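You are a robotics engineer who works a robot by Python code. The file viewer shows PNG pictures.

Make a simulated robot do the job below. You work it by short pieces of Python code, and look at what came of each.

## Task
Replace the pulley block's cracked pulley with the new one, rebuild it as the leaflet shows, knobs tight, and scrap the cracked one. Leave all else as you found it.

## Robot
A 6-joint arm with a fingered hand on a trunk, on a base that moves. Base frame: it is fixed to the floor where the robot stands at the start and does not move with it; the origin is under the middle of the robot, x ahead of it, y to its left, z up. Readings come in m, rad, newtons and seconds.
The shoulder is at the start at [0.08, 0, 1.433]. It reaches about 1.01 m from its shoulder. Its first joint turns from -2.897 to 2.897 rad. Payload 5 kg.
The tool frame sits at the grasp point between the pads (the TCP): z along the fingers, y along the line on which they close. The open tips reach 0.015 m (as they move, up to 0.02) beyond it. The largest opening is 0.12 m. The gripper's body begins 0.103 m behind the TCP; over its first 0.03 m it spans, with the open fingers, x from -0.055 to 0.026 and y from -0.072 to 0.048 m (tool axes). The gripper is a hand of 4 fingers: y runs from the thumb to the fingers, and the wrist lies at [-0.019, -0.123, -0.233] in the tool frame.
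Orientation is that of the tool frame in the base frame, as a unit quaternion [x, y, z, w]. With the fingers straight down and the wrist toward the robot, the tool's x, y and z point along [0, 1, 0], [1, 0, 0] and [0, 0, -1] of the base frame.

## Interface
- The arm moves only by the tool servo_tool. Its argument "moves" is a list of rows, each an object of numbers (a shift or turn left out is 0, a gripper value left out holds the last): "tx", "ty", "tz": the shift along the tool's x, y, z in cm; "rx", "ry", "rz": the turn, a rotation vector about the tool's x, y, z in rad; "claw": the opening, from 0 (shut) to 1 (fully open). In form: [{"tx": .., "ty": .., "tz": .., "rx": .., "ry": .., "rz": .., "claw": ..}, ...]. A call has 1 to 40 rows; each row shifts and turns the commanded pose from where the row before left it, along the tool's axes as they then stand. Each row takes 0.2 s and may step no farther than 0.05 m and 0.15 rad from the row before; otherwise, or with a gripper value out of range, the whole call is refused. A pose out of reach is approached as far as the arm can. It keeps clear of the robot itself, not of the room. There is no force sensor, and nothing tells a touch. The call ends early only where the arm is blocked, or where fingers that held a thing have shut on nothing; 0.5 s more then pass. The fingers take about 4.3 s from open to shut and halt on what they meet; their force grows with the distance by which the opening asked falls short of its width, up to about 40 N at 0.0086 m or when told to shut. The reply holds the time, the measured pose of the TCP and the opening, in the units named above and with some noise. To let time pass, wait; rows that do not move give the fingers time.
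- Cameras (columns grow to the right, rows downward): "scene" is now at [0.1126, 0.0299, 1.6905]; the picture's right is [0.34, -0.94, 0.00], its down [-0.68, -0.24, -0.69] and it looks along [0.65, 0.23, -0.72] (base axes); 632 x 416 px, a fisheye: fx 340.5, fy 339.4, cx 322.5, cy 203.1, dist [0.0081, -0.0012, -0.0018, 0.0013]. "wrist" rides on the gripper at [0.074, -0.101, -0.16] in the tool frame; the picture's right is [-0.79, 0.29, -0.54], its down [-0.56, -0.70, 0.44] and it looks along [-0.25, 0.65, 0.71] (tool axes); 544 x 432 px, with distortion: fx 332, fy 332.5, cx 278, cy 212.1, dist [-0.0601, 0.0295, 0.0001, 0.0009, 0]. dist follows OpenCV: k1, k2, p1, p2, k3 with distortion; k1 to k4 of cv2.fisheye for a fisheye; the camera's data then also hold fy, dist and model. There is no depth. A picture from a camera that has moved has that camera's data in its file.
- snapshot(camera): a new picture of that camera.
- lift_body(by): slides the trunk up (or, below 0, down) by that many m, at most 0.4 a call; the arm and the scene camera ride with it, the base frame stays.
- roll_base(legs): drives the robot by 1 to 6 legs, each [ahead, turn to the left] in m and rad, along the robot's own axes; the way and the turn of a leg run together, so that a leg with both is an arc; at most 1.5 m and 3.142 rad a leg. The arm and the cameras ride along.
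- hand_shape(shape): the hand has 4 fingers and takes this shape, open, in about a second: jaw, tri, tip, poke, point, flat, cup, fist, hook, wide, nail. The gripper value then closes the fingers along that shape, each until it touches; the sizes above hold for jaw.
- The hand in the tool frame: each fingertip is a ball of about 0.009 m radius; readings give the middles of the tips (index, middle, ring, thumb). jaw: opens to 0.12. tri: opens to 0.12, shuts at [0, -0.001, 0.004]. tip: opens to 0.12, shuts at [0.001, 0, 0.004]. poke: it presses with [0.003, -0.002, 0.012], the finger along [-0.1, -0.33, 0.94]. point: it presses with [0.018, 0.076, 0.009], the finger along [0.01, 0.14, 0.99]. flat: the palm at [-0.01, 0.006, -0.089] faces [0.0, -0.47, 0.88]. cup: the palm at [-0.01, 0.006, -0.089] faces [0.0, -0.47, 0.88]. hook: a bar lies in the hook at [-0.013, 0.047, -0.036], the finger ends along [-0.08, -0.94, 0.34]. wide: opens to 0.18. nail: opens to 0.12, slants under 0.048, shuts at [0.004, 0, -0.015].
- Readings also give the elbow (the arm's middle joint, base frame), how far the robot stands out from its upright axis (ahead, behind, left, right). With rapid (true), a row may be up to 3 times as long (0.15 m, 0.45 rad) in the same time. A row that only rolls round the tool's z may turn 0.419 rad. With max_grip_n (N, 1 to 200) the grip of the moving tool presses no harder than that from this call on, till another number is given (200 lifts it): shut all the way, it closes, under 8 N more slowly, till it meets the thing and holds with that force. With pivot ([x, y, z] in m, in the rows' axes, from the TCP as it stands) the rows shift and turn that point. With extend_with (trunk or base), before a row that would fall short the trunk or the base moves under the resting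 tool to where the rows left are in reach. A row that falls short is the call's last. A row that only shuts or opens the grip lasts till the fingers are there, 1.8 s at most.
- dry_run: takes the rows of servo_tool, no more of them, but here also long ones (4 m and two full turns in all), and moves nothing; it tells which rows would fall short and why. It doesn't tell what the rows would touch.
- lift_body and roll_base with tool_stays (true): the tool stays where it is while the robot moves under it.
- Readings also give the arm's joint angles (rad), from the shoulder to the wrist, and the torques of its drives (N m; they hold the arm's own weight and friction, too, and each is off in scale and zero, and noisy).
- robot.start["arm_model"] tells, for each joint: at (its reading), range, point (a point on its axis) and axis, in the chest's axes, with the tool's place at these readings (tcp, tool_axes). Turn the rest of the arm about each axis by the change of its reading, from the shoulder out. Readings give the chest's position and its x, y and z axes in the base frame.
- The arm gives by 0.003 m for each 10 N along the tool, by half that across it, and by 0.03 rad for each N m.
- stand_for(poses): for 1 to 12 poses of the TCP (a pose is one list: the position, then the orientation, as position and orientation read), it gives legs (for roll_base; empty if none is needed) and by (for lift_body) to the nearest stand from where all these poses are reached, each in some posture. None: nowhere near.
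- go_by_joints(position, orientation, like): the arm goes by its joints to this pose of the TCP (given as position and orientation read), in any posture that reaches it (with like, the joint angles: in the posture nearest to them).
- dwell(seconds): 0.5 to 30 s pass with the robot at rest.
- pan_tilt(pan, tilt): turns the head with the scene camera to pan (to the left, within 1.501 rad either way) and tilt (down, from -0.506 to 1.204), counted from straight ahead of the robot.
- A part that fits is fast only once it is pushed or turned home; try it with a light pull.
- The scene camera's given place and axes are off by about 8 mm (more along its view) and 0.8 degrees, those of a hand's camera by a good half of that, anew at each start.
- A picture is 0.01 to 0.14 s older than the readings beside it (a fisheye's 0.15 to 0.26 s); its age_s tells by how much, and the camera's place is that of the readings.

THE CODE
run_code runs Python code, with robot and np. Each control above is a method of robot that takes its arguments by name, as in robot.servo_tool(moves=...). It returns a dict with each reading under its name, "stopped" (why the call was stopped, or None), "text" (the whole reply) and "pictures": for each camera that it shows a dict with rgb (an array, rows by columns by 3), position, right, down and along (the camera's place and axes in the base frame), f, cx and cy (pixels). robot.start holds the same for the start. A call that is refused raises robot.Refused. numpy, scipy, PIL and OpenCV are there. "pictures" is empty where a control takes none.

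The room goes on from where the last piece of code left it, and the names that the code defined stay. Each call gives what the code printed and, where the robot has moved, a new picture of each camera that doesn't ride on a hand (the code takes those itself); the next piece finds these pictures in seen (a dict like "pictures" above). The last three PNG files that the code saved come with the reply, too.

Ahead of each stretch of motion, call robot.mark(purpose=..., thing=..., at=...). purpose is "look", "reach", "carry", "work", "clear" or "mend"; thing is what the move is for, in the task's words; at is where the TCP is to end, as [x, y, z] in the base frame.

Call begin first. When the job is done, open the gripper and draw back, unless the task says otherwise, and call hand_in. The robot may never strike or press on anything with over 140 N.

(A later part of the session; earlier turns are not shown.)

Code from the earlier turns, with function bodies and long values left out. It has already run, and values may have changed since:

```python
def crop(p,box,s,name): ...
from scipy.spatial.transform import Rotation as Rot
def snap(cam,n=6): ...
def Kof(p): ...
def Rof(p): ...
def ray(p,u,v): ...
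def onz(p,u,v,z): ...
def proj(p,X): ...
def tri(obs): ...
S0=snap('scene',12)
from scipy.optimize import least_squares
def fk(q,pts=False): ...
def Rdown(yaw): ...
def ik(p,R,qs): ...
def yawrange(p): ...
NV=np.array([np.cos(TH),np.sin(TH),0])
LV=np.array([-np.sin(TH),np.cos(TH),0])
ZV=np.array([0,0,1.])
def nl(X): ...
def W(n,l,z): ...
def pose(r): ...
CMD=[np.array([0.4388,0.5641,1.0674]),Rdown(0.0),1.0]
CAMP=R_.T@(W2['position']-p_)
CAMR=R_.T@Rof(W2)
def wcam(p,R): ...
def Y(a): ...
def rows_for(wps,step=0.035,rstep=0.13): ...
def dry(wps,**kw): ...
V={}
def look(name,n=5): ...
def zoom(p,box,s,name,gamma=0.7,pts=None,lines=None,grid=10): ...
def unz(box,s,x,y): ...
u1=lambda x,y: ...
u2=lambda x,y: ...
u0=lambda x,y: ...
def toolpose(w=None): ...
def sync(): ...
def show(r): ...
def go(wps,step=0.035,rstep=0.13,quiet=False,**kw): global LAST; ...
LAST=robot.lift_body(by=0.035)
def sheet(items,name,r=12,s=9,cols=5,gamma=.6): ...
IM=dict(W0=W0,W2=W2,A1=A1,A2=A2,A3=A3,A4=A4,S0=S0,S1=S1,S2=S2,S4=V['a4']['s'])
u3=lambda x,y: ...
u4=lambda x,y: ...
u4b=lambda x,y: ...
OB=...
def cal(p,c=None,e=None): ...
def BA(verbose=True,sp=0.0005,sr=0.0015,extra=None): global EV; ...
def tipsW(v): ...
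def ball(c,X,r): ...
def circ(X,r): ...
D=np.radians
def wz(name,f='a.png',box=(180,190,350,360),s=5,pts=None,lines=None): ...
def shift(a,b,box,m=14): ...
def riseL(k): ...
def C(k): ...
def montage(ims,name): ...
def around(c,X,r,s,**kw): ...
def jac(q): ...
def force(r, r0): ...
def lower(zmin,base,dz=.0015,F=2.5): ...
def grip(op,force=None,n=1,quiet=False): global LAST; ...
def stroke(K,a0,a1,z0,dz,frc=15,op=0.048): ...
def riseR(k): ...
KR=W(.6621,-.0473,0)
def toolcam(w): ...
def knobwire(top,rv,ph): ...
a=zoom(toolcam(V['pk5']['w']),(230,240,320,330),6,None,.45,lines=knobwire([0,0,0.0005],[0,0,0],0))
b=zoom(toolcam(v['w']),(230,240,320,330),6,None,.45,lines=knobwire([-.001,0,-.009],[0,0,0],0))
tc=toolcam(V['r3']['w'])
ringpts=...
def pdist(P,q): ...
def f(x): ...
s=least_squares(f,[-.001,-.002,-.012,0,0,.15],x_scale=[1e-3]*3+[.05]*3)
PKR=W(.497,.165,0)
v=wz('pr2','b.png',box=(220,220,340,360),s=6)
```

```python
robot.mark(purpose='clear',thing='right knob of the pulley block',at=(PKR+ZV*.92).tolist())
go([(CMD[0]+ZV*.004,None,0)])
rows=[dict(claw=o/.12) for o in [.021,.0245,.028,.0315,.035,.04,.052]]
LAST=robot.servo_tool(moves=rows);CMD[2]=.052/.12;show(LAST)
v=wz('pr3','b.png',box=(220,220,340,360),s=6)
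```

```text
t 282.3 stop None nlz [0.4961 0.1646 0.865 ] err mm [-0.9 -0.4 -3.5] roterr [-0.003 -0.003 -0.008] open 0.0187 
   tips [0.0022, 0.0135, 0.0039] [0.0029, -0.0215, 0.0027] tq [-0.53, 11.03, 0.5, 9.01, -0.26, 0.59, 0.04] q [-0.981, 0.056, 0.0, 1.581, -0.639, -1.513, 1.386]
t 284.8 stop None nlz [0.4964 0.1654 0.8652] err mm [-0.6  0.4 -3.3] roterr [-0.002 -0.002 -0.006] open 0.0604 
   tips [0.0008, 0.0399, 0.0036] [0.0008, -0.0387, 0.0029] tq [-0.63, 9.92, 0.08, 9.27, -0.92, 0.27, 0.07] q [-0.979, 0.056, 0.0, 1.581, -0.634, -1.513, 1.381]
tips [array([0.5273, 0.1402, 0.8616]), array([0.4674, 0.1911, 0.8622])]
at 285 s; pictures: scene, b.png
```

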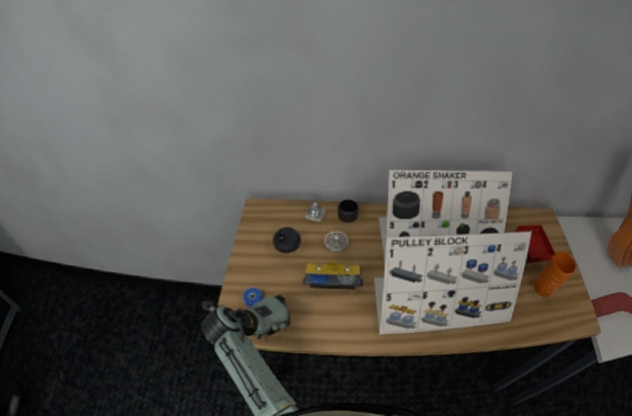

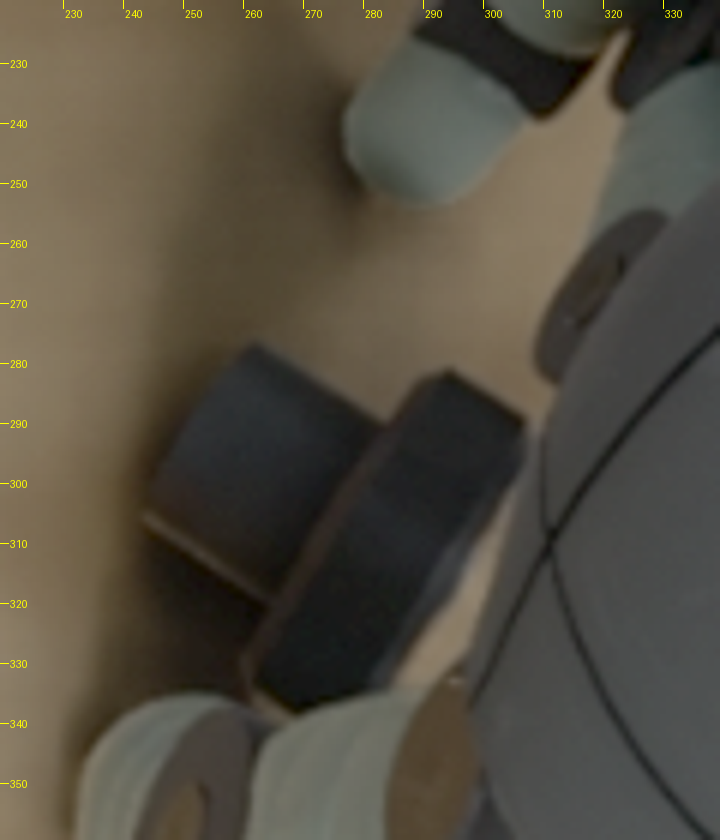

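```python
dP=[];dR=[]
for k in V:
    p2,R2=pose(V[k]['r']);w=V[k]['w'];R1=Rof(w)@CAMR.T;dR.append(Rot.from_matrix(R2.T@R1).as_rotvec())
dR=np.array(dR);print(dR.mean(0),dR.std(0));CAMR=Rot.from_rotvec(dR.mean(0)).as_matrix()@CAMR
for k in V:
    p2,R2=pose(V[k]['r']);p1,R1=toolpose(V[k]['w']);dP.append(R2.T@(p1-p2))
dP=np.array(dP);print(dP.mean(0),dP.std(0));CAMP=CAMP+dP.mean(0)
def meas(r=None,w=None):
    p2,R2=pose(r or LAST);p1,R1=toolpose(w);return .6*p2+.4*p1,Rot.from_matrix([R1,R2]).mean().as_matrix()
for k in list(V)[-24:]:
    v=V[k];p,R=meas(v['r'],v['w']);a,b=fk(np.array(v['r']['joint angles']))
    print(k,np.round(nl(p-v['cmd'][0])*1e3,1),np.round(nl(Rot.from_matrix(R@v['cmd'][1].T).as_rotvec()),3),'fk-p',np.round(nl(a+[0,0,1.5175]-p)*1e3,1),v['r']['chest position'])
robot.mark(purpose='reach',thing='top plate of the pulley block',at=W(.662,-.006,.94).tolist())
go([(CMD[0]+ZV*.045,None,None,.016)])
v=wz('pr4','b.png',box=(180,220,340,380),s=5);crop(v['w'],(0,0,544,432),2,'c.png')
zoom(V['pr2']['w'],(310,30,450,140),8,'a.png',.6)
```

```text
[-0.0002 -0.0001 -0.0003] [0.0014 0.0015 0.0014]
[0.0004 0.0001 0.0002] [0.0009 0.0009 0.0008]
pk1 [ 0.5 -1.5 -1.2] [-0.005 -0.003 -0.004] fk-p [-0.8  0.2  0.3] [-0.0001, 0.0015, 1.518]
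pk2 [-1.1 -1.8  0.7] [-0.006 -0.003 -0.003] fk-p [ 1.1  0.3 -0.2] [-0.0002, 0.0014, 1.518]
pk3 [-0.4 -0.7  0.8] [-0.006 -0.003 -0.003] fk-p [ 0.1 -0.8 -0.3] [-0.0001, 0.0013, 1.518]
pk4 [-0.1 -1.9  1.9] [-0.007 -0.004 -0.004] fk-p [ 0.   0.4 -0.6] [-0.0005, 0.001, 1.5181]
pk5 [-0.6 -0.9  0. ] [-0.006 -0.003 -0.004] fk-p [ 0.1 -1.   0.2] [-0.0002, 0.0013, 1.518]
r0 [0.3 0.2 0.7] [ 0.001 -0.005 -0.005] fk-p [ 0.3 -1.7  0.4] [-0.0003, 0.0016, 1.518]
r1 [-1.1 -0.8  0.8] [-0.002  0.001 -0.009] fk-p [ 0.4 -1.2  0.2] [0.0, 0.0014, 1.518]
r2 [-1. -1.  1.] [ 0.    -0.006 -0.002] fk-p [ 0.  -0.1 -0.4] [0.002, 0.0004, 1.5183]
gR198 [-0.  -0.5 -2.8] [-0.003 -0.002 -0.007] fk-p [-1.2  0.3  1.7] [0.002, 0.0009, 1.518]
gR318 [-0.  -1.5 -1.6] [-0.006 -0.002 -0.001] fk-p [-1.2 -0.1  0.6] [0.0025, 0.0009, 1.5177]
gR438 [-0.7 -0.5 -2.4] [-0.001 -0.001 -0.002] fk-p [-0.6 -0.5 -0.3] [0.0021, 0.0007, 1.518]
gR558 [-0.4  0.8 -3.8] [-0.002 -0.004  0.001] fk-p [-1.5 -1.   0.2] [0.0016, 0.0005, 1.518]
gR678 [-0.7 -0.4 -2.7] [-0.006  0.002 -0.005] fk-p [-1.3 -1.1  0.4] [0.0016, 0.0005, 1.5183]
gR798 [-1.5 -1.7 -2.5] [-0.005 -0.005 -0.003] fk-p [-0.2  0.2 -0. ] [0.0008, 0.0003, 1.5172]
gR918 [-3.2 -3.5 -4.6] [-0.     0.01  -0.013] fk-p [0.6 0.  0.3] [0.0, -0.0, 1.5182]
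gR1038 [-0.3 -0.9 -5.2] [-0.007 -0.001 -0.   ] fk-p [-1.6  0.   0.8] [0.0023, 0.0013, 1.5185]
gR1158 [-1.2 -1.  -5.1] [-0.004 -0.002 -0.002] fk-p [-0.8 -0.5  0.3] [0.0019, 0.0005, 1.5184]
gR1278 [-1.4 -1.4 -6.8] [-0.006 -0.004 -0.006] fk-p [-0.1 -1.1  1.9] [0.0017, 0.0011, 1.5176]
gR1398 [-0.7 -1.9 -7.5] [-0.005 -0.003 -0.007] fk-p [-0.5  0.2 -0.1] [0.0012, 0.001, 1.5181]
gR1518 [-2.3 -2.4 -4.4] [-0.005 -0.006 -0.007] fk-p [ 0.1  0.5 -0.5] [0.0007, 0.0003, 1.5171]
r3 [-2.3 -2.4 -4.4] [-0.005 -0.006 -0.007] fk-p [ 0.1  0.5 -0.5] [0.0007, 0.0003, 1.5171]
pr1 [-1.2 -0.9 -1.1] [-0.002 -0.003 -0.008] fk-p [ 0.3 -0.8 -1.5] [-0.0001, -0.0016, 1.5179]
pr2 [-0.9 -0.9  0.4] [-0.002 -0.007 -0.01 ] fk-p [ 1.4  0.3 -0.8] [-0.0018, -0.0014, 1.5179]
pr3 [-2.  -0.6 -3. ] [-0.001 -0.001 -0.007] fk-p [ 1.2 -0.1 -1.4] [0.0002, 0.0002, 1.5178]
t 286.6 stop None nlz [0.4959 0.1652 0.9083] err mm [-1.1  0.2 -5.2] roterr [-0.001  0.001 -0.005] open 0.0496 
   tips [0.0004, 0.0348, 0.0046] [-0.0012, -0.0362, 0.0031] tq [0.13, 12.94, 0.07, 10.04, -1.18, 0.36, 0.01] q [-0.979, 0.058, 0.0, 1.709, -0.634, -1.616, 1.304]
tips [array([0.5227, 0.143 , 0.9037]), array([0.4675, 0.1877, 0.9052])]
at 287 s; pictures: scene, b.png, c.png, a.png
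```

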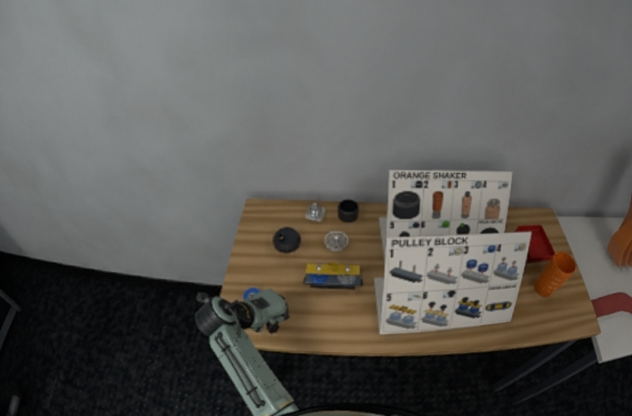

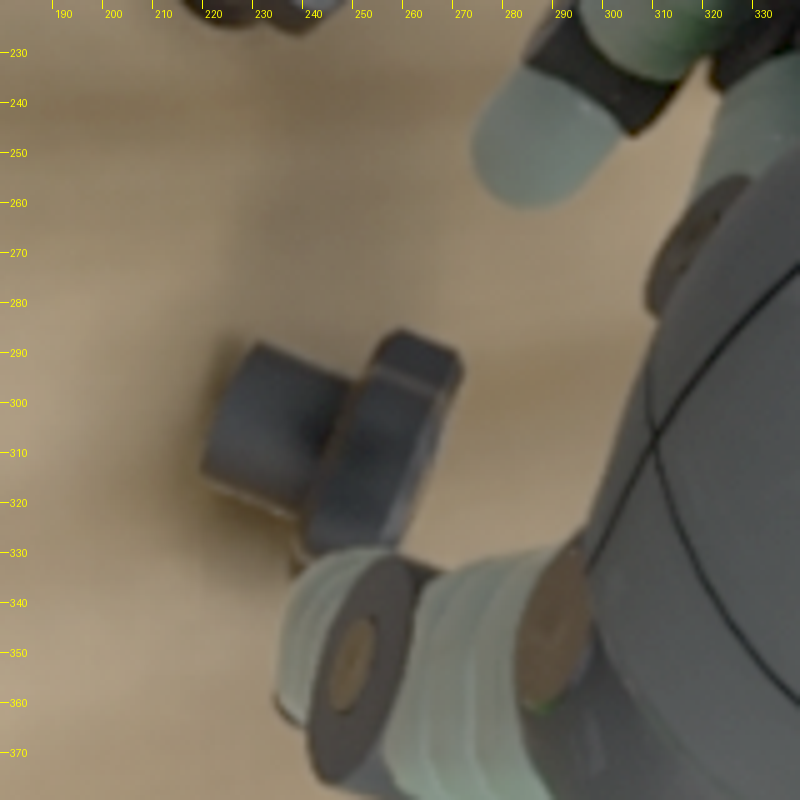

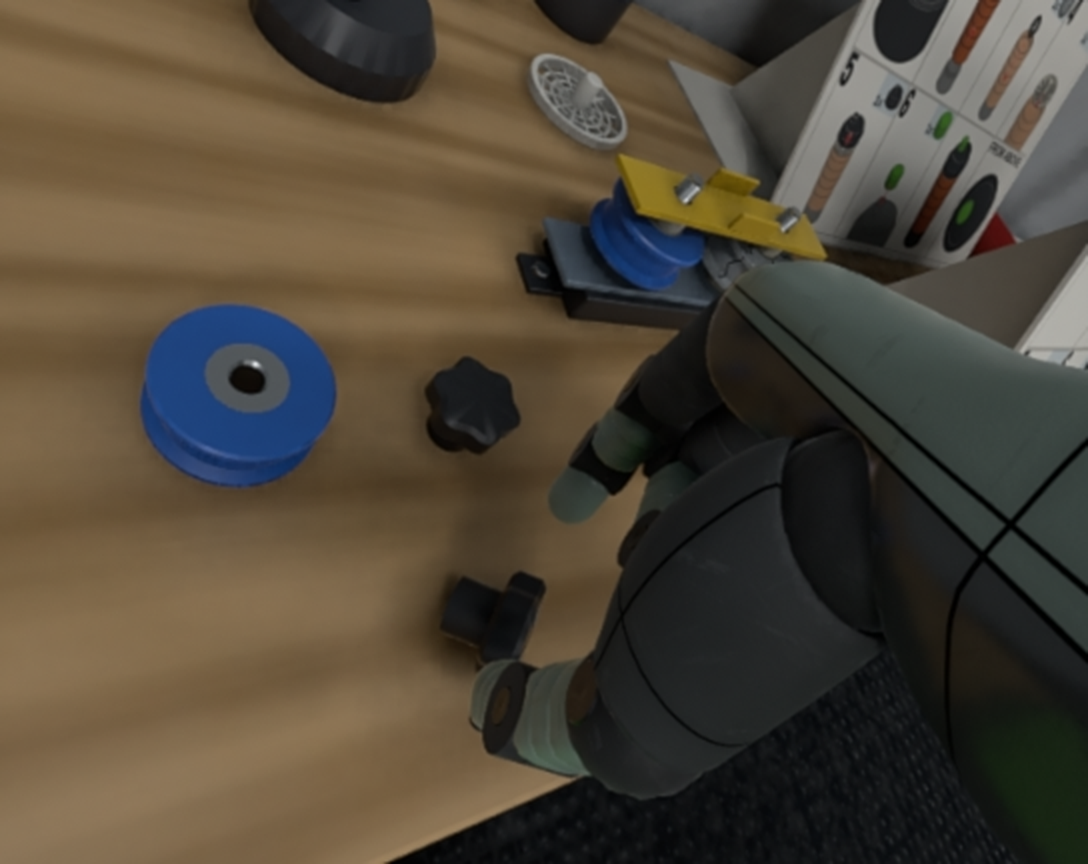

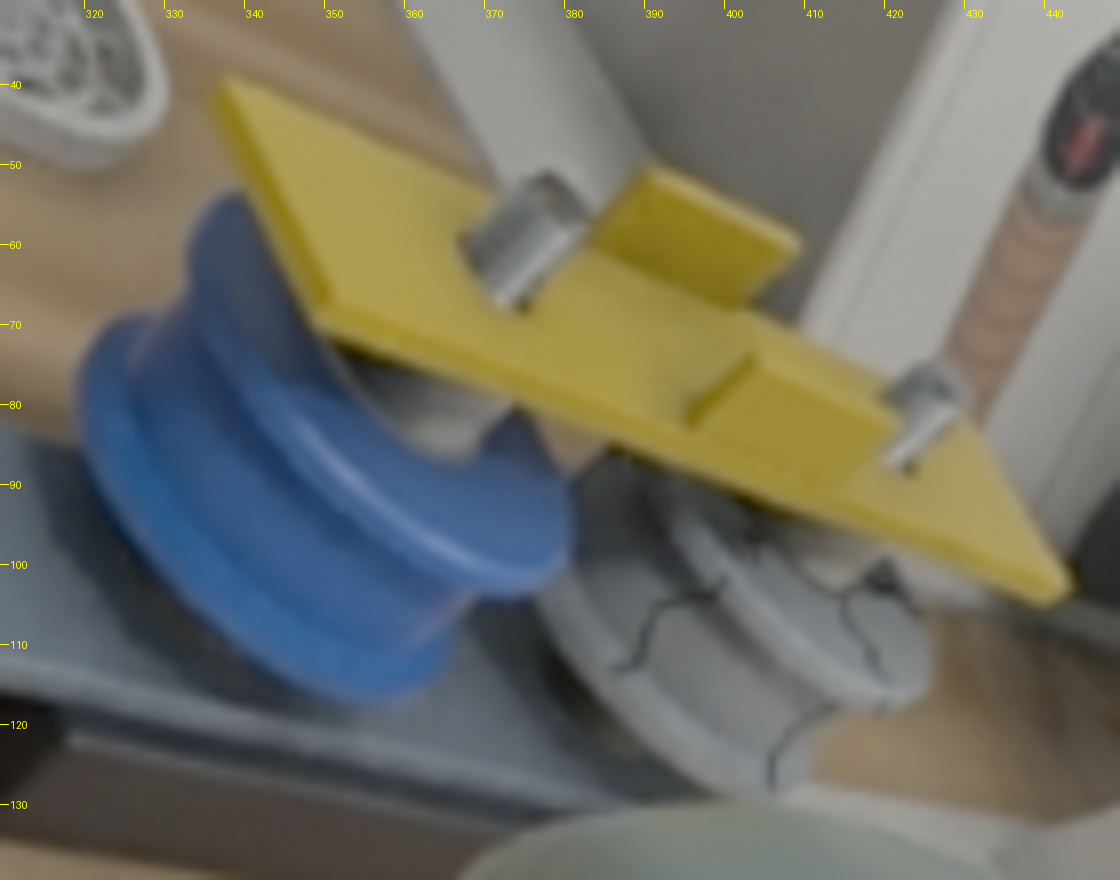

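```python
def meas(r=None,w=None):
    r=r or LAST;p2,R2=pose(r);p1,R1=toolpose(w);a,b=fk(np.array(r['joint angles']));p3=a+[0,0,HCH]+W(.0002,.0004,0)
    return .45*p2+.3*p1+.25*p3,Rot.from_matrix([R1,R2,b]).mean().as_matrix()
HCH=1.5175
def resync(g=1.0):
    p,R=meas();d=p-CMD[0];rv=Rot.from_matrix(R@CMD[1].T).as_rotvec();CMD[0]=CMD[0]+g*d;CMD[1]=Rot.from_rotvec(g*rv).as_matrix()@CMD[1];print('resync',np.round(nl(d)*1e3,1),np.round(nl(rv),4))
resync()
IM['P2']=V['pr2']['w'];IM['P4']=V['pr4']['w'];IM['R0']=V['r0']['w'];IM['R2']=V['r2']['w'];IM['K4']=V['pk4']['w']
zoom(IM['P4'],(285,65,425,175),8,'a.png',.6)
zoom(IM['R2'],(70,190,290,360),5,'b.png',.6)
zoom(V['gR1398']['w'],(0,0,544,432),2,'c.png',.8,grid=50)
```

```text
resync [-0.5 -0.1 -4.6] [-0.0011  0.0004 -0.0053]
at 287 s; pictures: a.png, b.png, c.png
```

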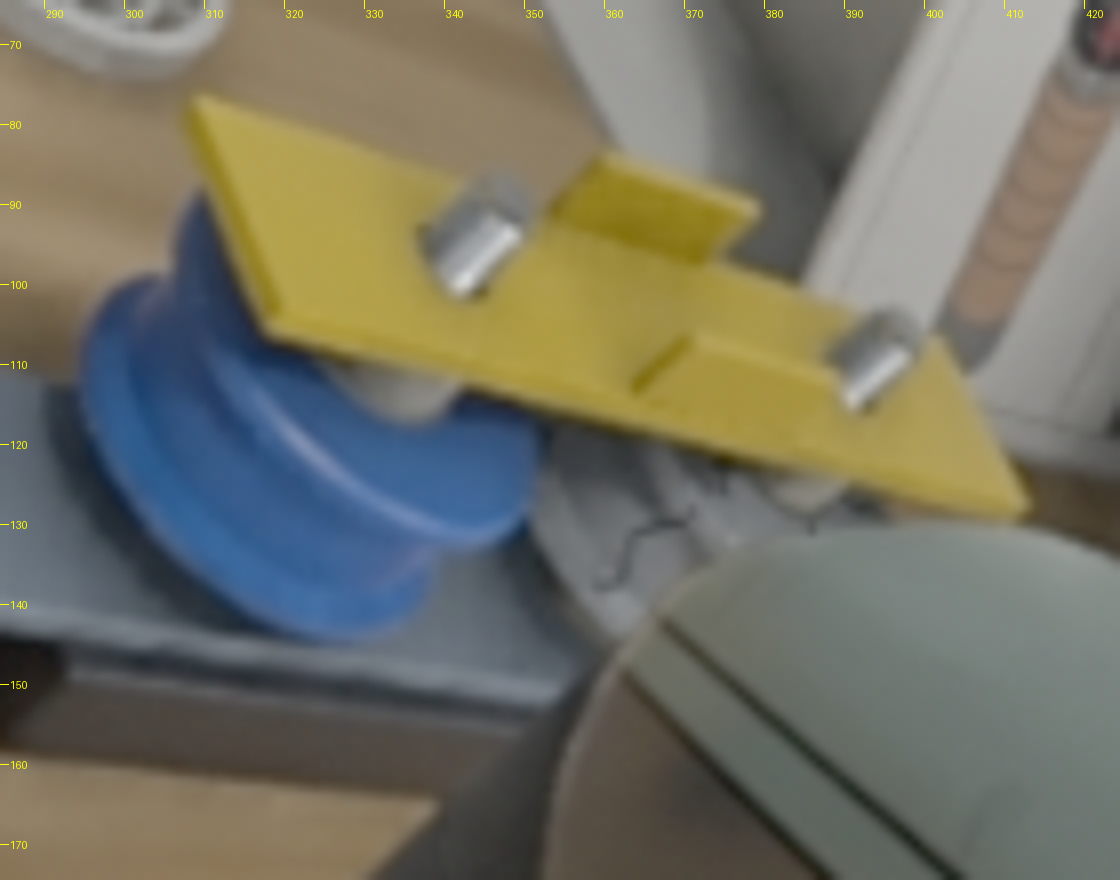

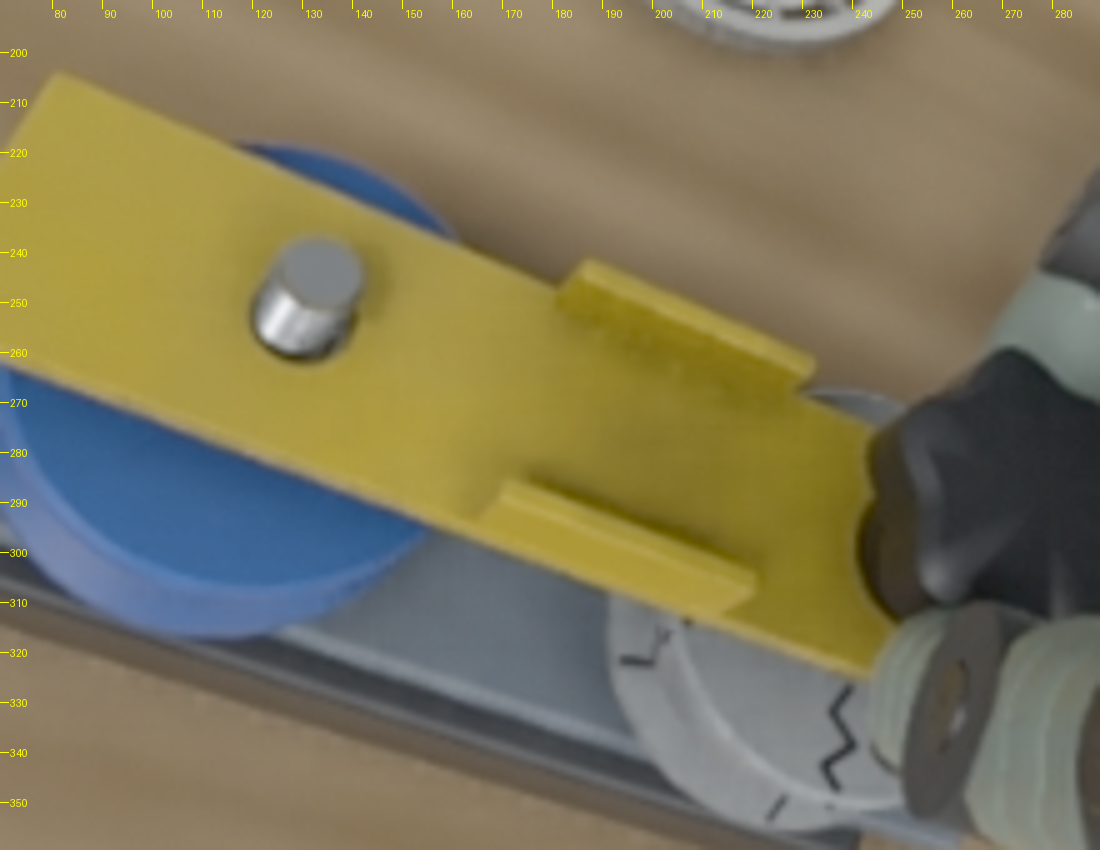

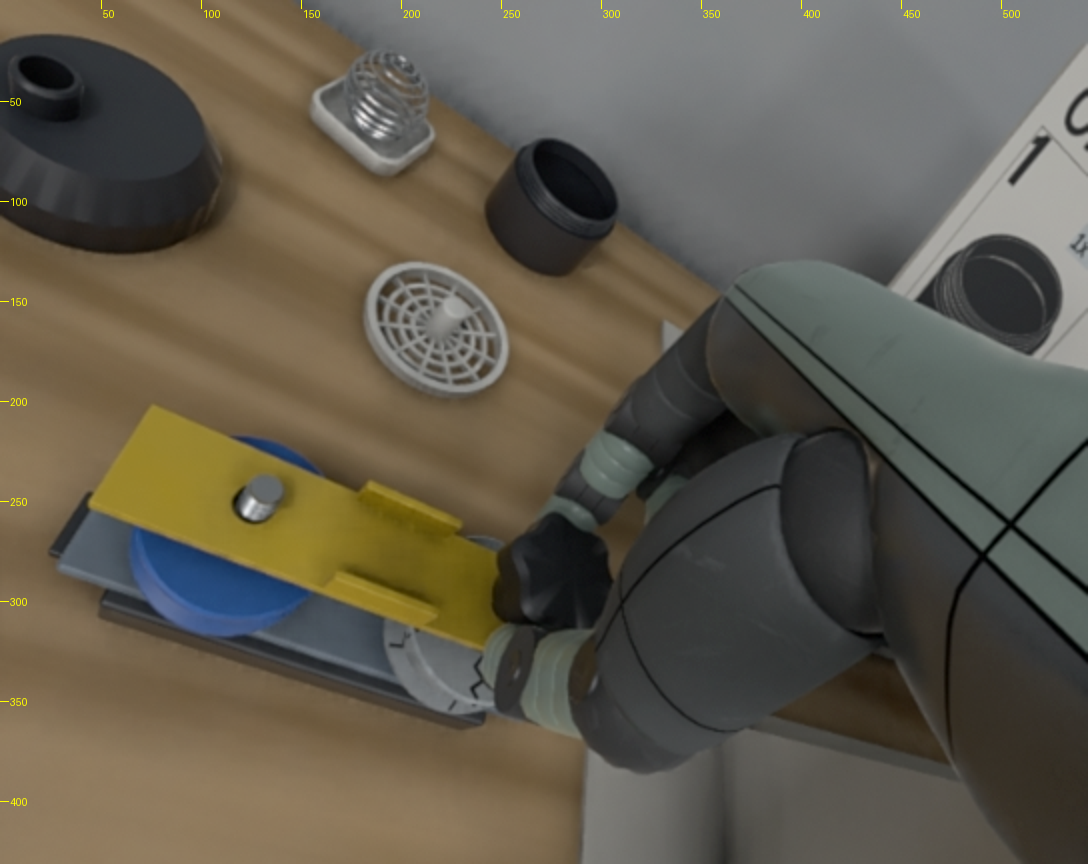

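```python
def best(v):
    p,R=meas(v['r'],v['w']);c=wcam(p,R);c['rgb']=v['w']['rgb'];return c
for k,n in dict(A4='a4',A5='a5',G2='g2',G3='g3',G4='g4',P2='pr2',P4='pr4',R0='r0',R2='r2',K4='pk4').items(): IM[k]=best(V[n])
p2=lambda x,y:unz((310,30),8,x,y);p4=lambda x,y:unz((285,65),8,x,y);r2=lambda x,y:unz((70,190),5,x,y);r0=lambda x,y:unz((160,190),5,x,y)
add=dict(
P2=dict(sL=p2(563,200),sR=p2(944,385),tBL=p2(652,161),tBR=p2(801,240),tFL=p2(760,362),new=(136.7,150),strain=(313,13.5),l2foot=(348,10),tabB=(278.5,98.5),tabF=(285,118.5)),
P4=dict(sL=p4(508,198),sR=p4(899,332),tBL=p4(607,148),tBR=p4(760,203),tFL=p4(697,343),new=(123.3,188.3),strain=(296.5,39.3),l2foot=(333.5,29.3),tabB=(258.5,126.5),tabF=(263.7,145.5)),
R2=dict(sL=r2(322,273),tBL=r2(587,258),tBR=r2(818,360),tFL=r2(502,492),strain=(226,152),spout=(23,36),l2foot=(331,159.5)),
K4=dict(new=(127.7,267.5),strain=(357,88),spout=(232,13),l2foot=(392.5,80.7)))
for k in add:
    for n in add[k]: OB.setdefault(n,{})[k]=add[k][n]
sheet([(n+k,IM[k],*OB[n][k]) for k in add for n in add[k]],'b.png',cols=6,r=10)
PTS=BA()
```

```text
w [ 0.0004 -0.004   0.0011  0.0001  0.0047  0.0001] [0.0016 0.0014 0.0021 0.0016 0.0016 0.0016]
s [ 0.0093  0.0001  0.0042 -0.0038 -0.0145  0.0057] [0.0024 0.0029 0.0029 0.0028 0.0025 0.0021]
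rms {'A1': 0.58, 'A2': 0.33, 'A3': 0.34, 'A4': 0.4, 'A5': 0.38, 'G2': 0.62, 'G3': 0.56, 'G4': 0.37, 'K4': 0.24, 'P2': 0.48, 'P4': 0.22, 'R2': 0.44, 'S0': 0.33, 'S1': 0.33, 'S4': 0.3, 'W0': 0.15, 'W2': 0.09}
kL [0.6613 0.0361 0.9522] [0.4 0.6 3. ]
kR [ 0.6609 -0.0484  0.9518] [0.4 0.8 3. ]
pLB [0.6782 0.0714 0.9222] [0.3 0.3 2.9]
pLF [0.6458 0.0713 0.9232] [0.3 0.3 2.9]
tabB [0.6737 0.0854 0.8502] [0.3 0.3 3. ]
tabF [0.6502 0.0854 0.8491] [0.3 0.3 3. ]
l2BL [ 0.7415 -0.1714  0.8527] [1.1 2.3 3.5]
l2foot [ 0.9311 -0.1617  0.852 ] [1.4 1.  3.2]
strain [ 0.8191 -0.0115  0.8726] [0.6 0.5 3. ]
TL [1.0126 0.3392 0.8499] [1.3 1.  3.2]
leafTL [ 0.6363 -0.1356  1.112 ] [0.6 1.1 2.9]
new [0.5847 0.2332 0.8708] [0.4 0.4 3. ]
spout [0.8002 0.1685 0.8941] [0.4 0.4 3. ]
leafTR [ 0.6587 -0.5598  1.1124] [1.8 2.2 3.3]
leafBL [ 0.487  -0.1465  0.8505] [ 7.4  1.1 15.9]
sL [0.6621 0.0348 0.9335] [0.6 0.5 2.9]
sR [ 0.6607 -0.048   0.9333] [4.1 3.8 3.4]
tBL [0.6765 0.0083 0.9346] [0.7 0.5 3. ]
tBR [ 0.6758 -0.0235  0.9349] [0.8 0.6 3. ]
tFL [0.6461 0.0082 0.9337] [0.6 0.5 3. ]
at 287 s; pictures: b.png
```

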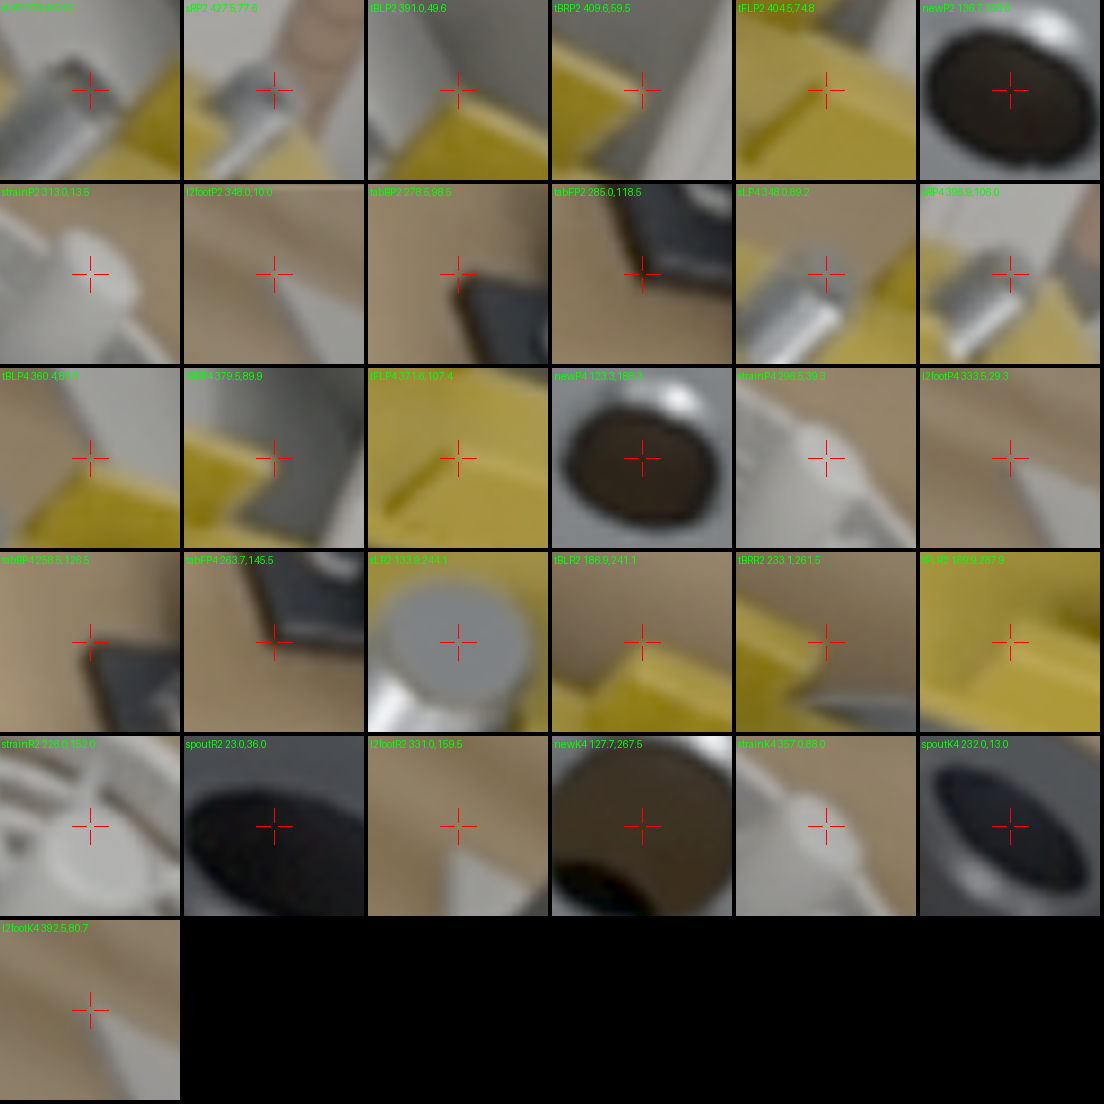

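```python
OB['strain']['R2']=(226.8,155.2);del OB['spout']['R2'];OB['l2foot']['R2']=(330.7,161.2);OB['strain']['P2']=(313.8,12.8);OB['spout']['K4']=(232,13.3);OB['tabB']['P2']=(278.3,98.9);OB['tabB']['P4']=(258.3,127)
ex=lambda X,x:np.array([(X['new'][2]-.8745)/.0003])
PTS=BA(extra=ex)
def box(c,a,b,z):
    return np.array([c+NV*i*a+LV*j*b+ZV*z for i,j in [(1,1),(1,-1),(-1,-1),(-1,1),(1,1)]])
SL=W(.6618,.0353,0);SR=W(.6612,-.0485,0);zp=(PTS['pLB'][2]+PTS['pLF'][2])/2
L=[box((SL+SR)/2,.016,.078,zp),box((SL+SR)/2,.016,.078,zp-.004)]
for S_ in (SL,SR):L+=[circ(S_+ZV*(zp+.011),.005),circ(S_+ZV*(zp-.016),.011),circ(S_+ZV*(zp-.016),.0285),circ(S_+ZV*(zp-.040),.0285)]
zoom(C('P2'),(310,30,450,140),8,'a.png',.6,lines=L)
zoom(C('R2'),(40,190,290,360),4.5,'b.png',.6,lines=L)
ims=[]
for k in ['a2','pr4']:
    c=cal(V[k]['w']);T=tipsW(V[k]);ims+=[around(c,X,28,5,lines=[ball(c,X,.009),[X,X-ZV*.005]]) for X in T]
montage(ims,'c.png')
```

```text
w [ 0.0024 -0.0057 -0.0016 -0.      0.0046 -0.    ] [0.0006 0.0006 0.0007 0.0016 0.0016 0.0016]
s [ 0.0092 -0.0024  0.0017 -0.0038 -0.0143  0.0059] [0.0024 0.0024 0.0023 0.0028 0.0025 0.0021]
rms {'A1': 0.58, 'A2': 0.32, 'A3': 0.34, 'A4': 0.4, 'A5': 0.34, 'G2': 0.57, 'G3': 0.6, 'G4': 0.36, 'K4': 0.27, 'P2': 0.33, 'P4': 0.15, 'R2': 0.16, 'S0': 0.33, 'S1': 0.33, 'S4': 0.3, 'W0': 0.12, 'W2': 0.08}
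kL [0.6613 0.036  0.9557] [0.3 0.6 0.8]
kR [ 0.6609 -0.0485  0.9553] [0.4 0.8 0.8]
pLB [0.6782 0.0713 0.9257] [0.3 0.3 0.6]
pLF [0.6457 0.0713 0.9266] [0.3 0.3 0.6]
tabB [0.6737 0.0853 0.8533] [0.3 0.3 0.7]
tabF [0.6502 0.0854 0.8525] [0.3 0.3 0.6]
l2BL [ 0.7415 -0.1718  0.856 ] [1.  2.3 1.9]
l2foot [ 0.9313 -0.162   0.8551] [1.3 0.9 1.2]
strain [ 0.8194 -0.0121  0.8756] [0.6 0.5 0.8]
TL [1.013  0.3392 0.853 ] [1.4 1.  1.4]
leafTL [ 0.6363 -0.1357  1.1156] [0.6 1.1 0.8]
new [0.5847 0.2333 0.8745] [0.4 0.4 0.3]
spout [0.8005 0.1683 0.897 ] [0.4 0.4 0.7]
leafTR [ 0.6588 -0.56    1.1157] [1.8 2.1 1.5]
leafBL [ 0.487  -0.1465  0.854 ] [ 7.4  1.1 15.7]
sL [0.6623 0.0354 0.9372] [0.6 0.5 0.7]
sR [ 0.6611 -0.0482  0.9367] [4.  3.8 1.8]
tBL [0.6768 0.0086 0.9382] [0.6 0.5 0.8]
tBR [ 0.6762 -0.0234  0.9384] [0.7 0.6 0.8]
tFL [0.6462 0.0086 0.9373] [0.6 0.5 0.8]
at 287 s; pictures: a.png, b.png, c.png
```

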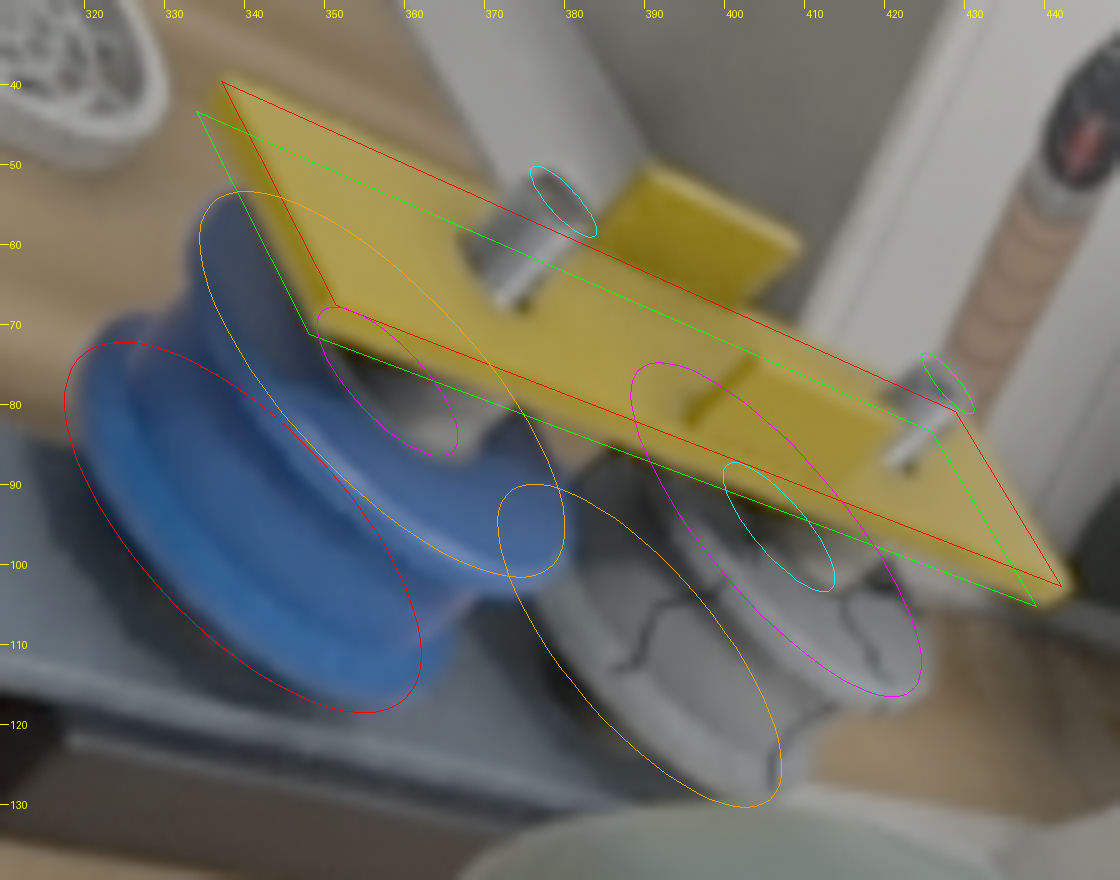

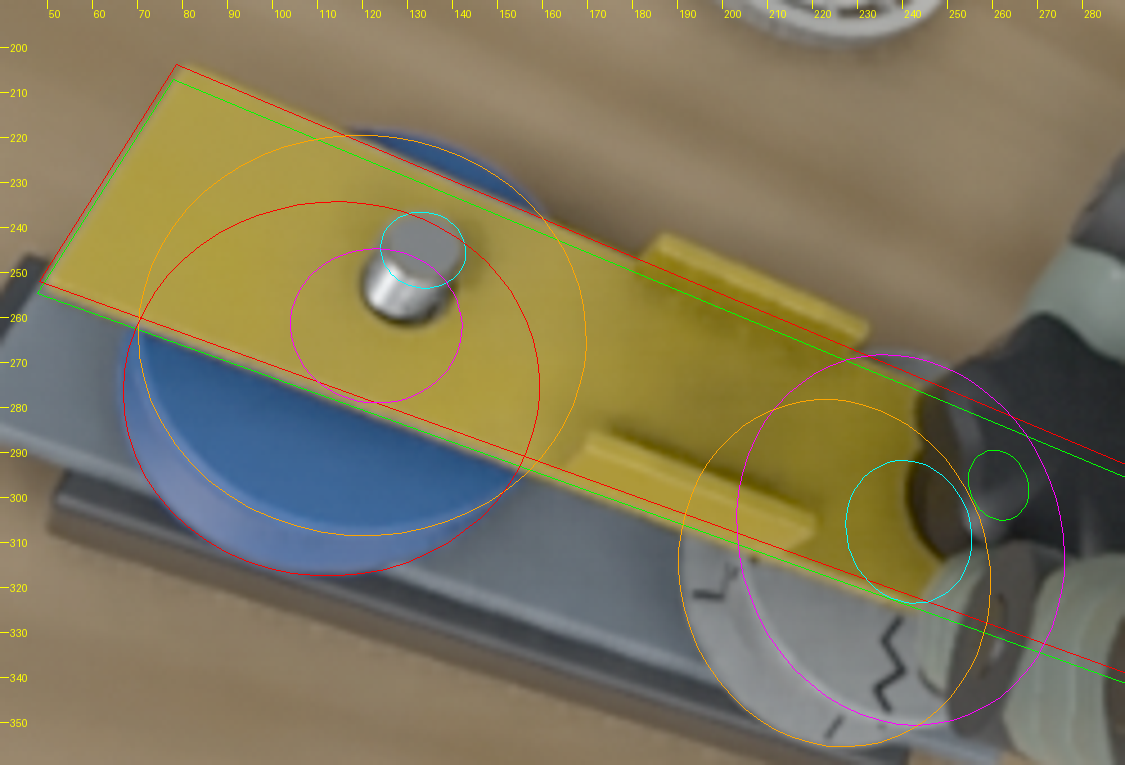

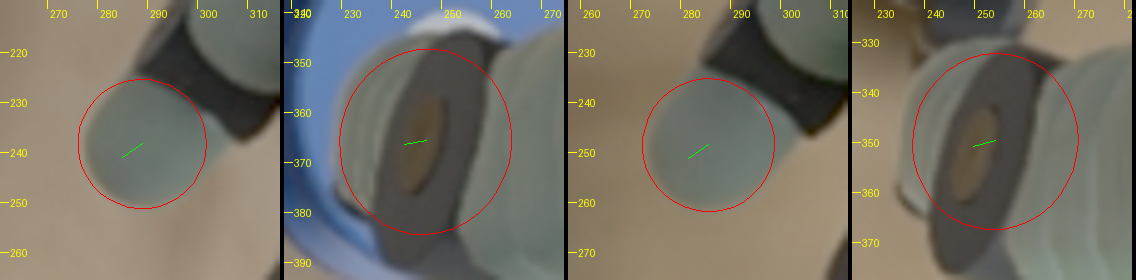

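```python
PC=W(.6617,-.0073,0);YP=D(-.4)
robot.mark(purpose='reach',thing='top plate of the pulley block',at=(PC+ZV*.938).tolist())
go([(W(.53,.125,.95),Y(D(-30)),.048),(W(.63,.02,.972),Y(D(-5)),.048),(PC+ZV*.958,Y(YP),.048,.02)]);resync(.7)
def wz(name,f='a.png',box=(180,190,350,360),s=5,pts=None,lines=None):
    v=look(name);v['b']=best(v);c=cal(v['b']);zoom(c,box,s,f,.55,pts=pts,lines=lines);print('tips',[nl(X) for X in tipsW(v)]);return v
go([(PC+ZV*.938,Y(YP),.048)],step=.01)
v=wz('pl0','b.png',box=(90,190,330,370),s=4.5,lines=L[:3])
```

```text
t 289.1 stop None nlz [ 0.6609 -0.0098  0.9562] err mm [-0.8 -2.5 -1.8] roterr [ 0.    -0.    -0.002] open 0.0477 
   tips [0.0002, 0.0332, 0.0049] [-0.0008, -0.0342, 0.0037] tq [0.32, 16.75, 1.2, 11.66, 0.02, 1.59, 0.05] q [-0.291, 0.216, 0.0, 1.648, 0.002, -1.218, 0.0]
resync [-0.6 -2.  -1.2] [ 0.0011 -0.0008 -0.002 ]
t 289.8 stop None nlz [ 0.6621 -0.009   0.9386] err mm [ 0.4 -1.7  0.6] roterr [ 0.001  0.    -0.002] open 0.0477 
   tips [0.0002, 0.0332, 0.0049] [-0.0008, -0.0342, 0.0037] tq [0.79, 16.36, 0.26, 12.36, 0.18, 1.46, 0.08] q [-0.295, 0.213, 0.0, 1.597, -0.002, -1.164, 0.003]
tips [array([ 0.6953, -0.0091,  0.9337]), array([ 0.6279, -0.0095,  0.9349])]
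at 290 s; pictures: scene, b.png
```

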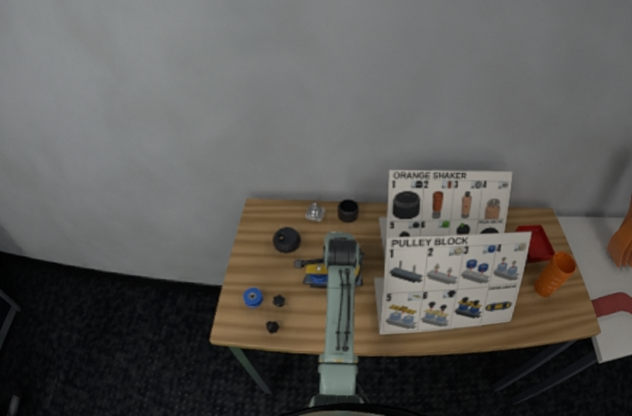

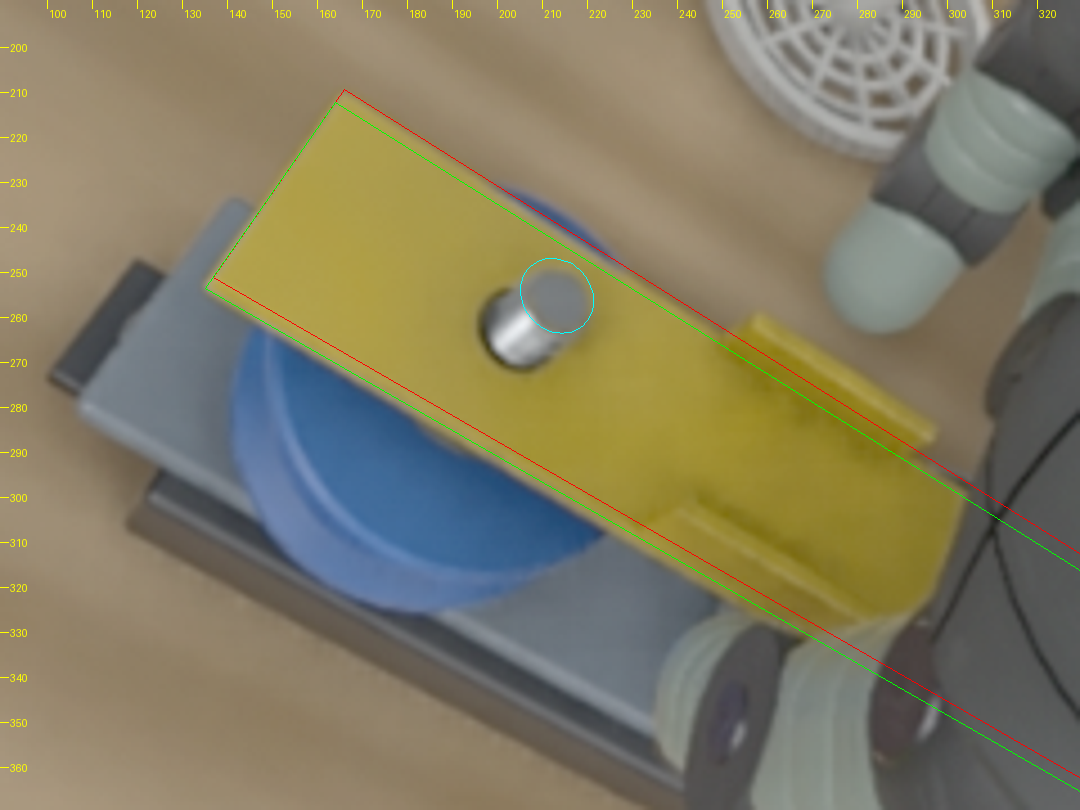

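```python
grip(0,15)
v=wz('pl1','a.png',box=(90,190,330,370),s=4.5)
robot.mark(purpose='carry',thing='top plate of the pulley block',at=W(.555,.0,.867).tolist())
go([(PC+ZV*.962,None,0)],step=.006)
v=wz('pl2','b.png',box=(90,190,330,370),s=4.5)
```

```text
t 291.5 stop None nlz [ 0.6624 -0.0092  0.9382] err mm [ 0.7 -1.9  0.2] roterr [ 0.    -0.001 -0.002] open 0.0277 
   tips [0.0007, 0.0193, 0.0049] [-0.0002, -0.0254, 0.0027] tq [-0.09, 17.43, -0.25, 12.31, 0.43, 1.47, 0.04] q [-0.293, 0.211, 0.0, 1.597, -0.002, -1.162, 0.003]
tips [array([ 0.6817, -0.0087,  0.9333]), array([ 0.637 , -0.0092,  0.9355])]
t 292.8 stop None nlz [ 0.6615 -0.0064  0.962 ] err mm [-0.2  0.9  0. ] roterr [ 0.001 -0.001 -0.003] open 0.027 
   tips [0.0007, 0.0193, 0.0049] [-0.0002, -0.0254, 0.0027] tq [0.3, 18.49, 0.19, 12.36, 0.12, 1.44, 0.04] q [-0.297, 0.218, 0.0, 1.66, -0.003, -1.23, 0.007]
tips [array([ 0.6808, -0.0058,  0.9572]), array([ 0.6361, -0.0063,  0.9593])]
at 293 s; pictures: scene, a.png, b.png
```

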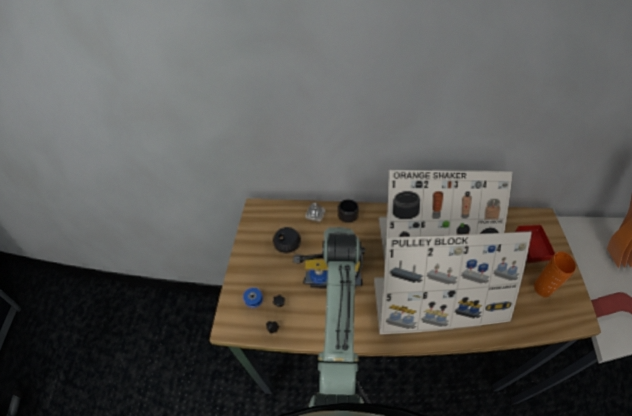

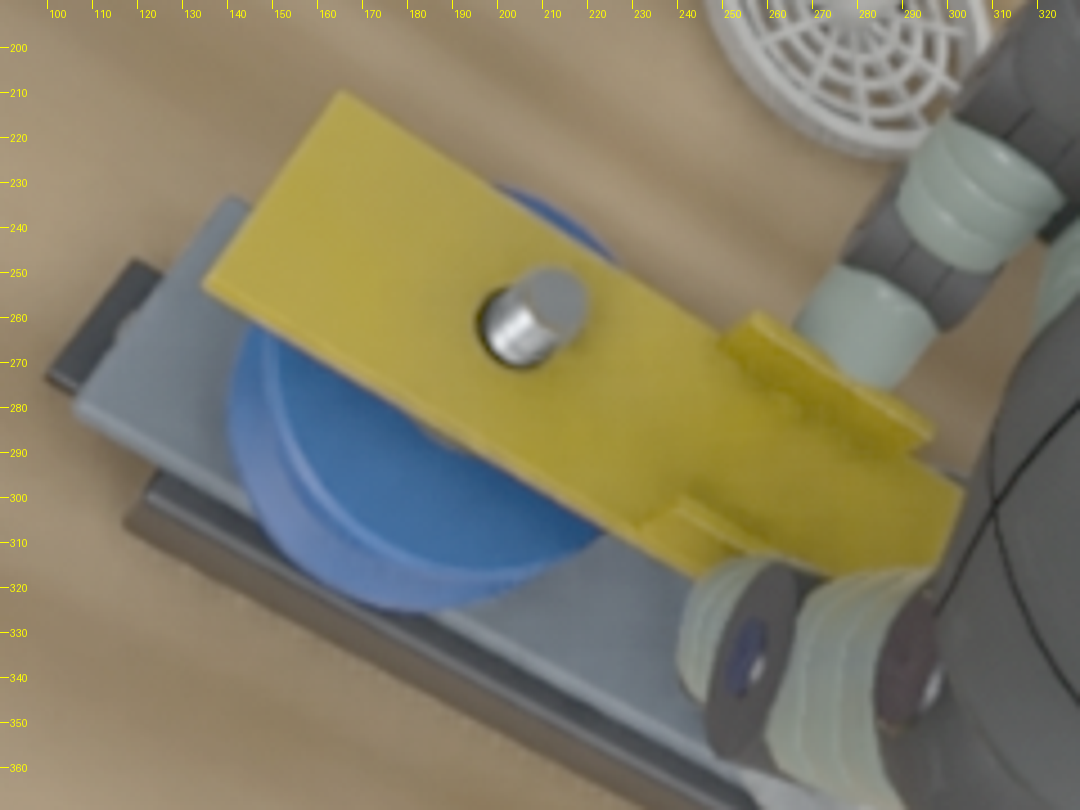

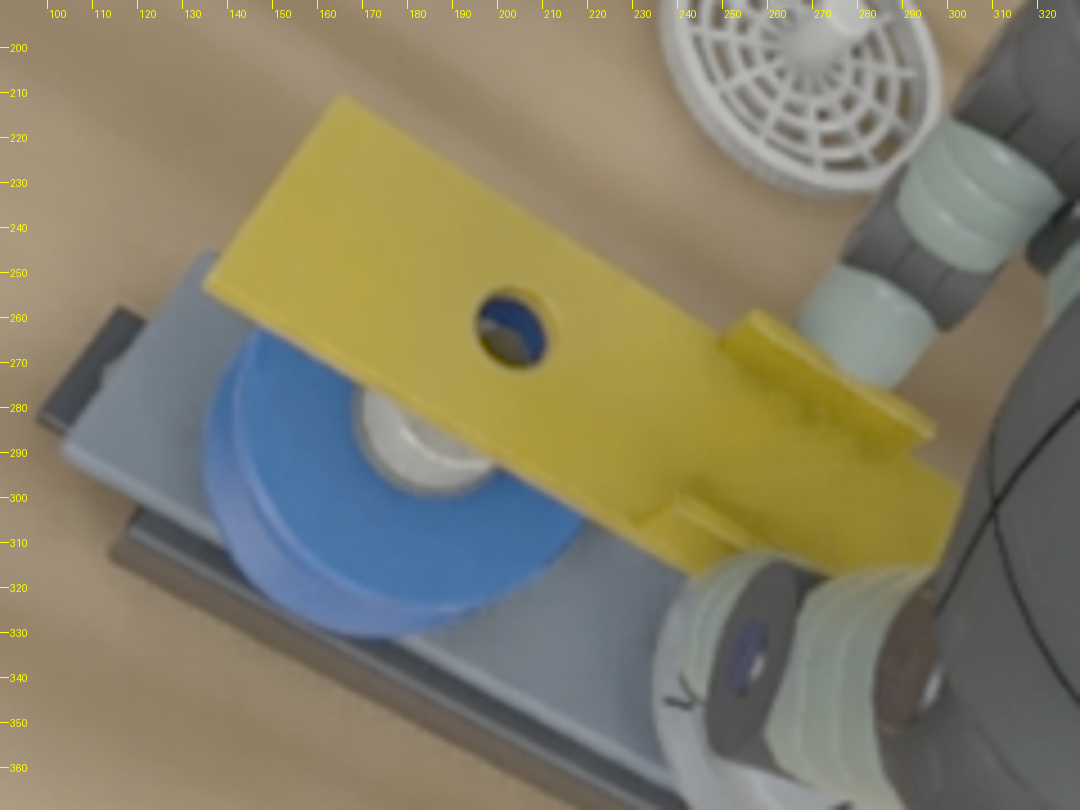

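```python
PP=W(.548,.0,0)
robot.mark(purpose='carry',thing='top plate of the pulley block',at=(PP+ZV*.867).tolist())
go([(W(.64,-.006,.968),Y(YP),0,.025),(W(.585,-.002,.955),Y(YP),0),(PP+ZV*.905,Y(YP),0),(PP+ZV*.875,Y(YP),0,.015)]);resync(.7);b=LAST
go([(PP+ZV*.869,Y(YP),0)])
print(force(LAST,b),lower(.864,[b]))
v=wz('pl3','b.png',box=(90,190,330,370),s=4.5);crop(v['w'],(0,0,544,432),2,'c.png')
```

```text
t 294.7 stop None nlz [0.548  0.0011 0.8755] err mm [0.  1.1 0.5] roterr [ 0.002 -0.    -0.003] open 0.027 
   tips [0.0007, 0.0193, 0.0049] [-0.0002, -0.0254, 0.0027] tq [-0.08, 10.15, -0.19, 12.26, -0.06, 1.59, 0.19] q [-0.316, -0.079, 0.0, 1.759, -0.017, -1.033, 0.03]
resync [ 0.3  0.9 -0.5] [ 0.0012 -0.0022 -0.0026]
t 295.2 stop None nlz [0.5471 0.0001 0.8687] err mm [-0.9  0.1 -0.3] roterr [ 0.001  0.001 -0.002] open 0.027 
   tips [0.0007, 0.0193, 0.0049] [-0.0002, -0.0254, 0.0027] tq [0.56, 11.16, 0.1, 13.15, 0.23, 1.55, 0.2] q [-0.312, -0.079, 0.0, 1.742, -0.014, -1.016, 0.026]
0.8675 [ 0.5487 -0.0001  0.8683] F [ 1.4  0.8 -0.9] 0.027
0.866 [ 0.5478 -0.0013  0.8651] F [-0.5 -0.   0.2] 0.027
0.8645 [ 0.5484 -0.0001  0.8662] F [-0.6 -0.   0.6] 0.027
0.864 [0.5481 0.0011 0.8653] F [ 0.2  0.5 -1.3] 0.027
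[-1.4784  0.5455  3.0592] False
tips [array([ 0.5672, -0.0005,  0.8621]), array([ 0.5225, -0.001 ,  0.8642])]
at 297 s; pictures: scene, b.png, c.png
```

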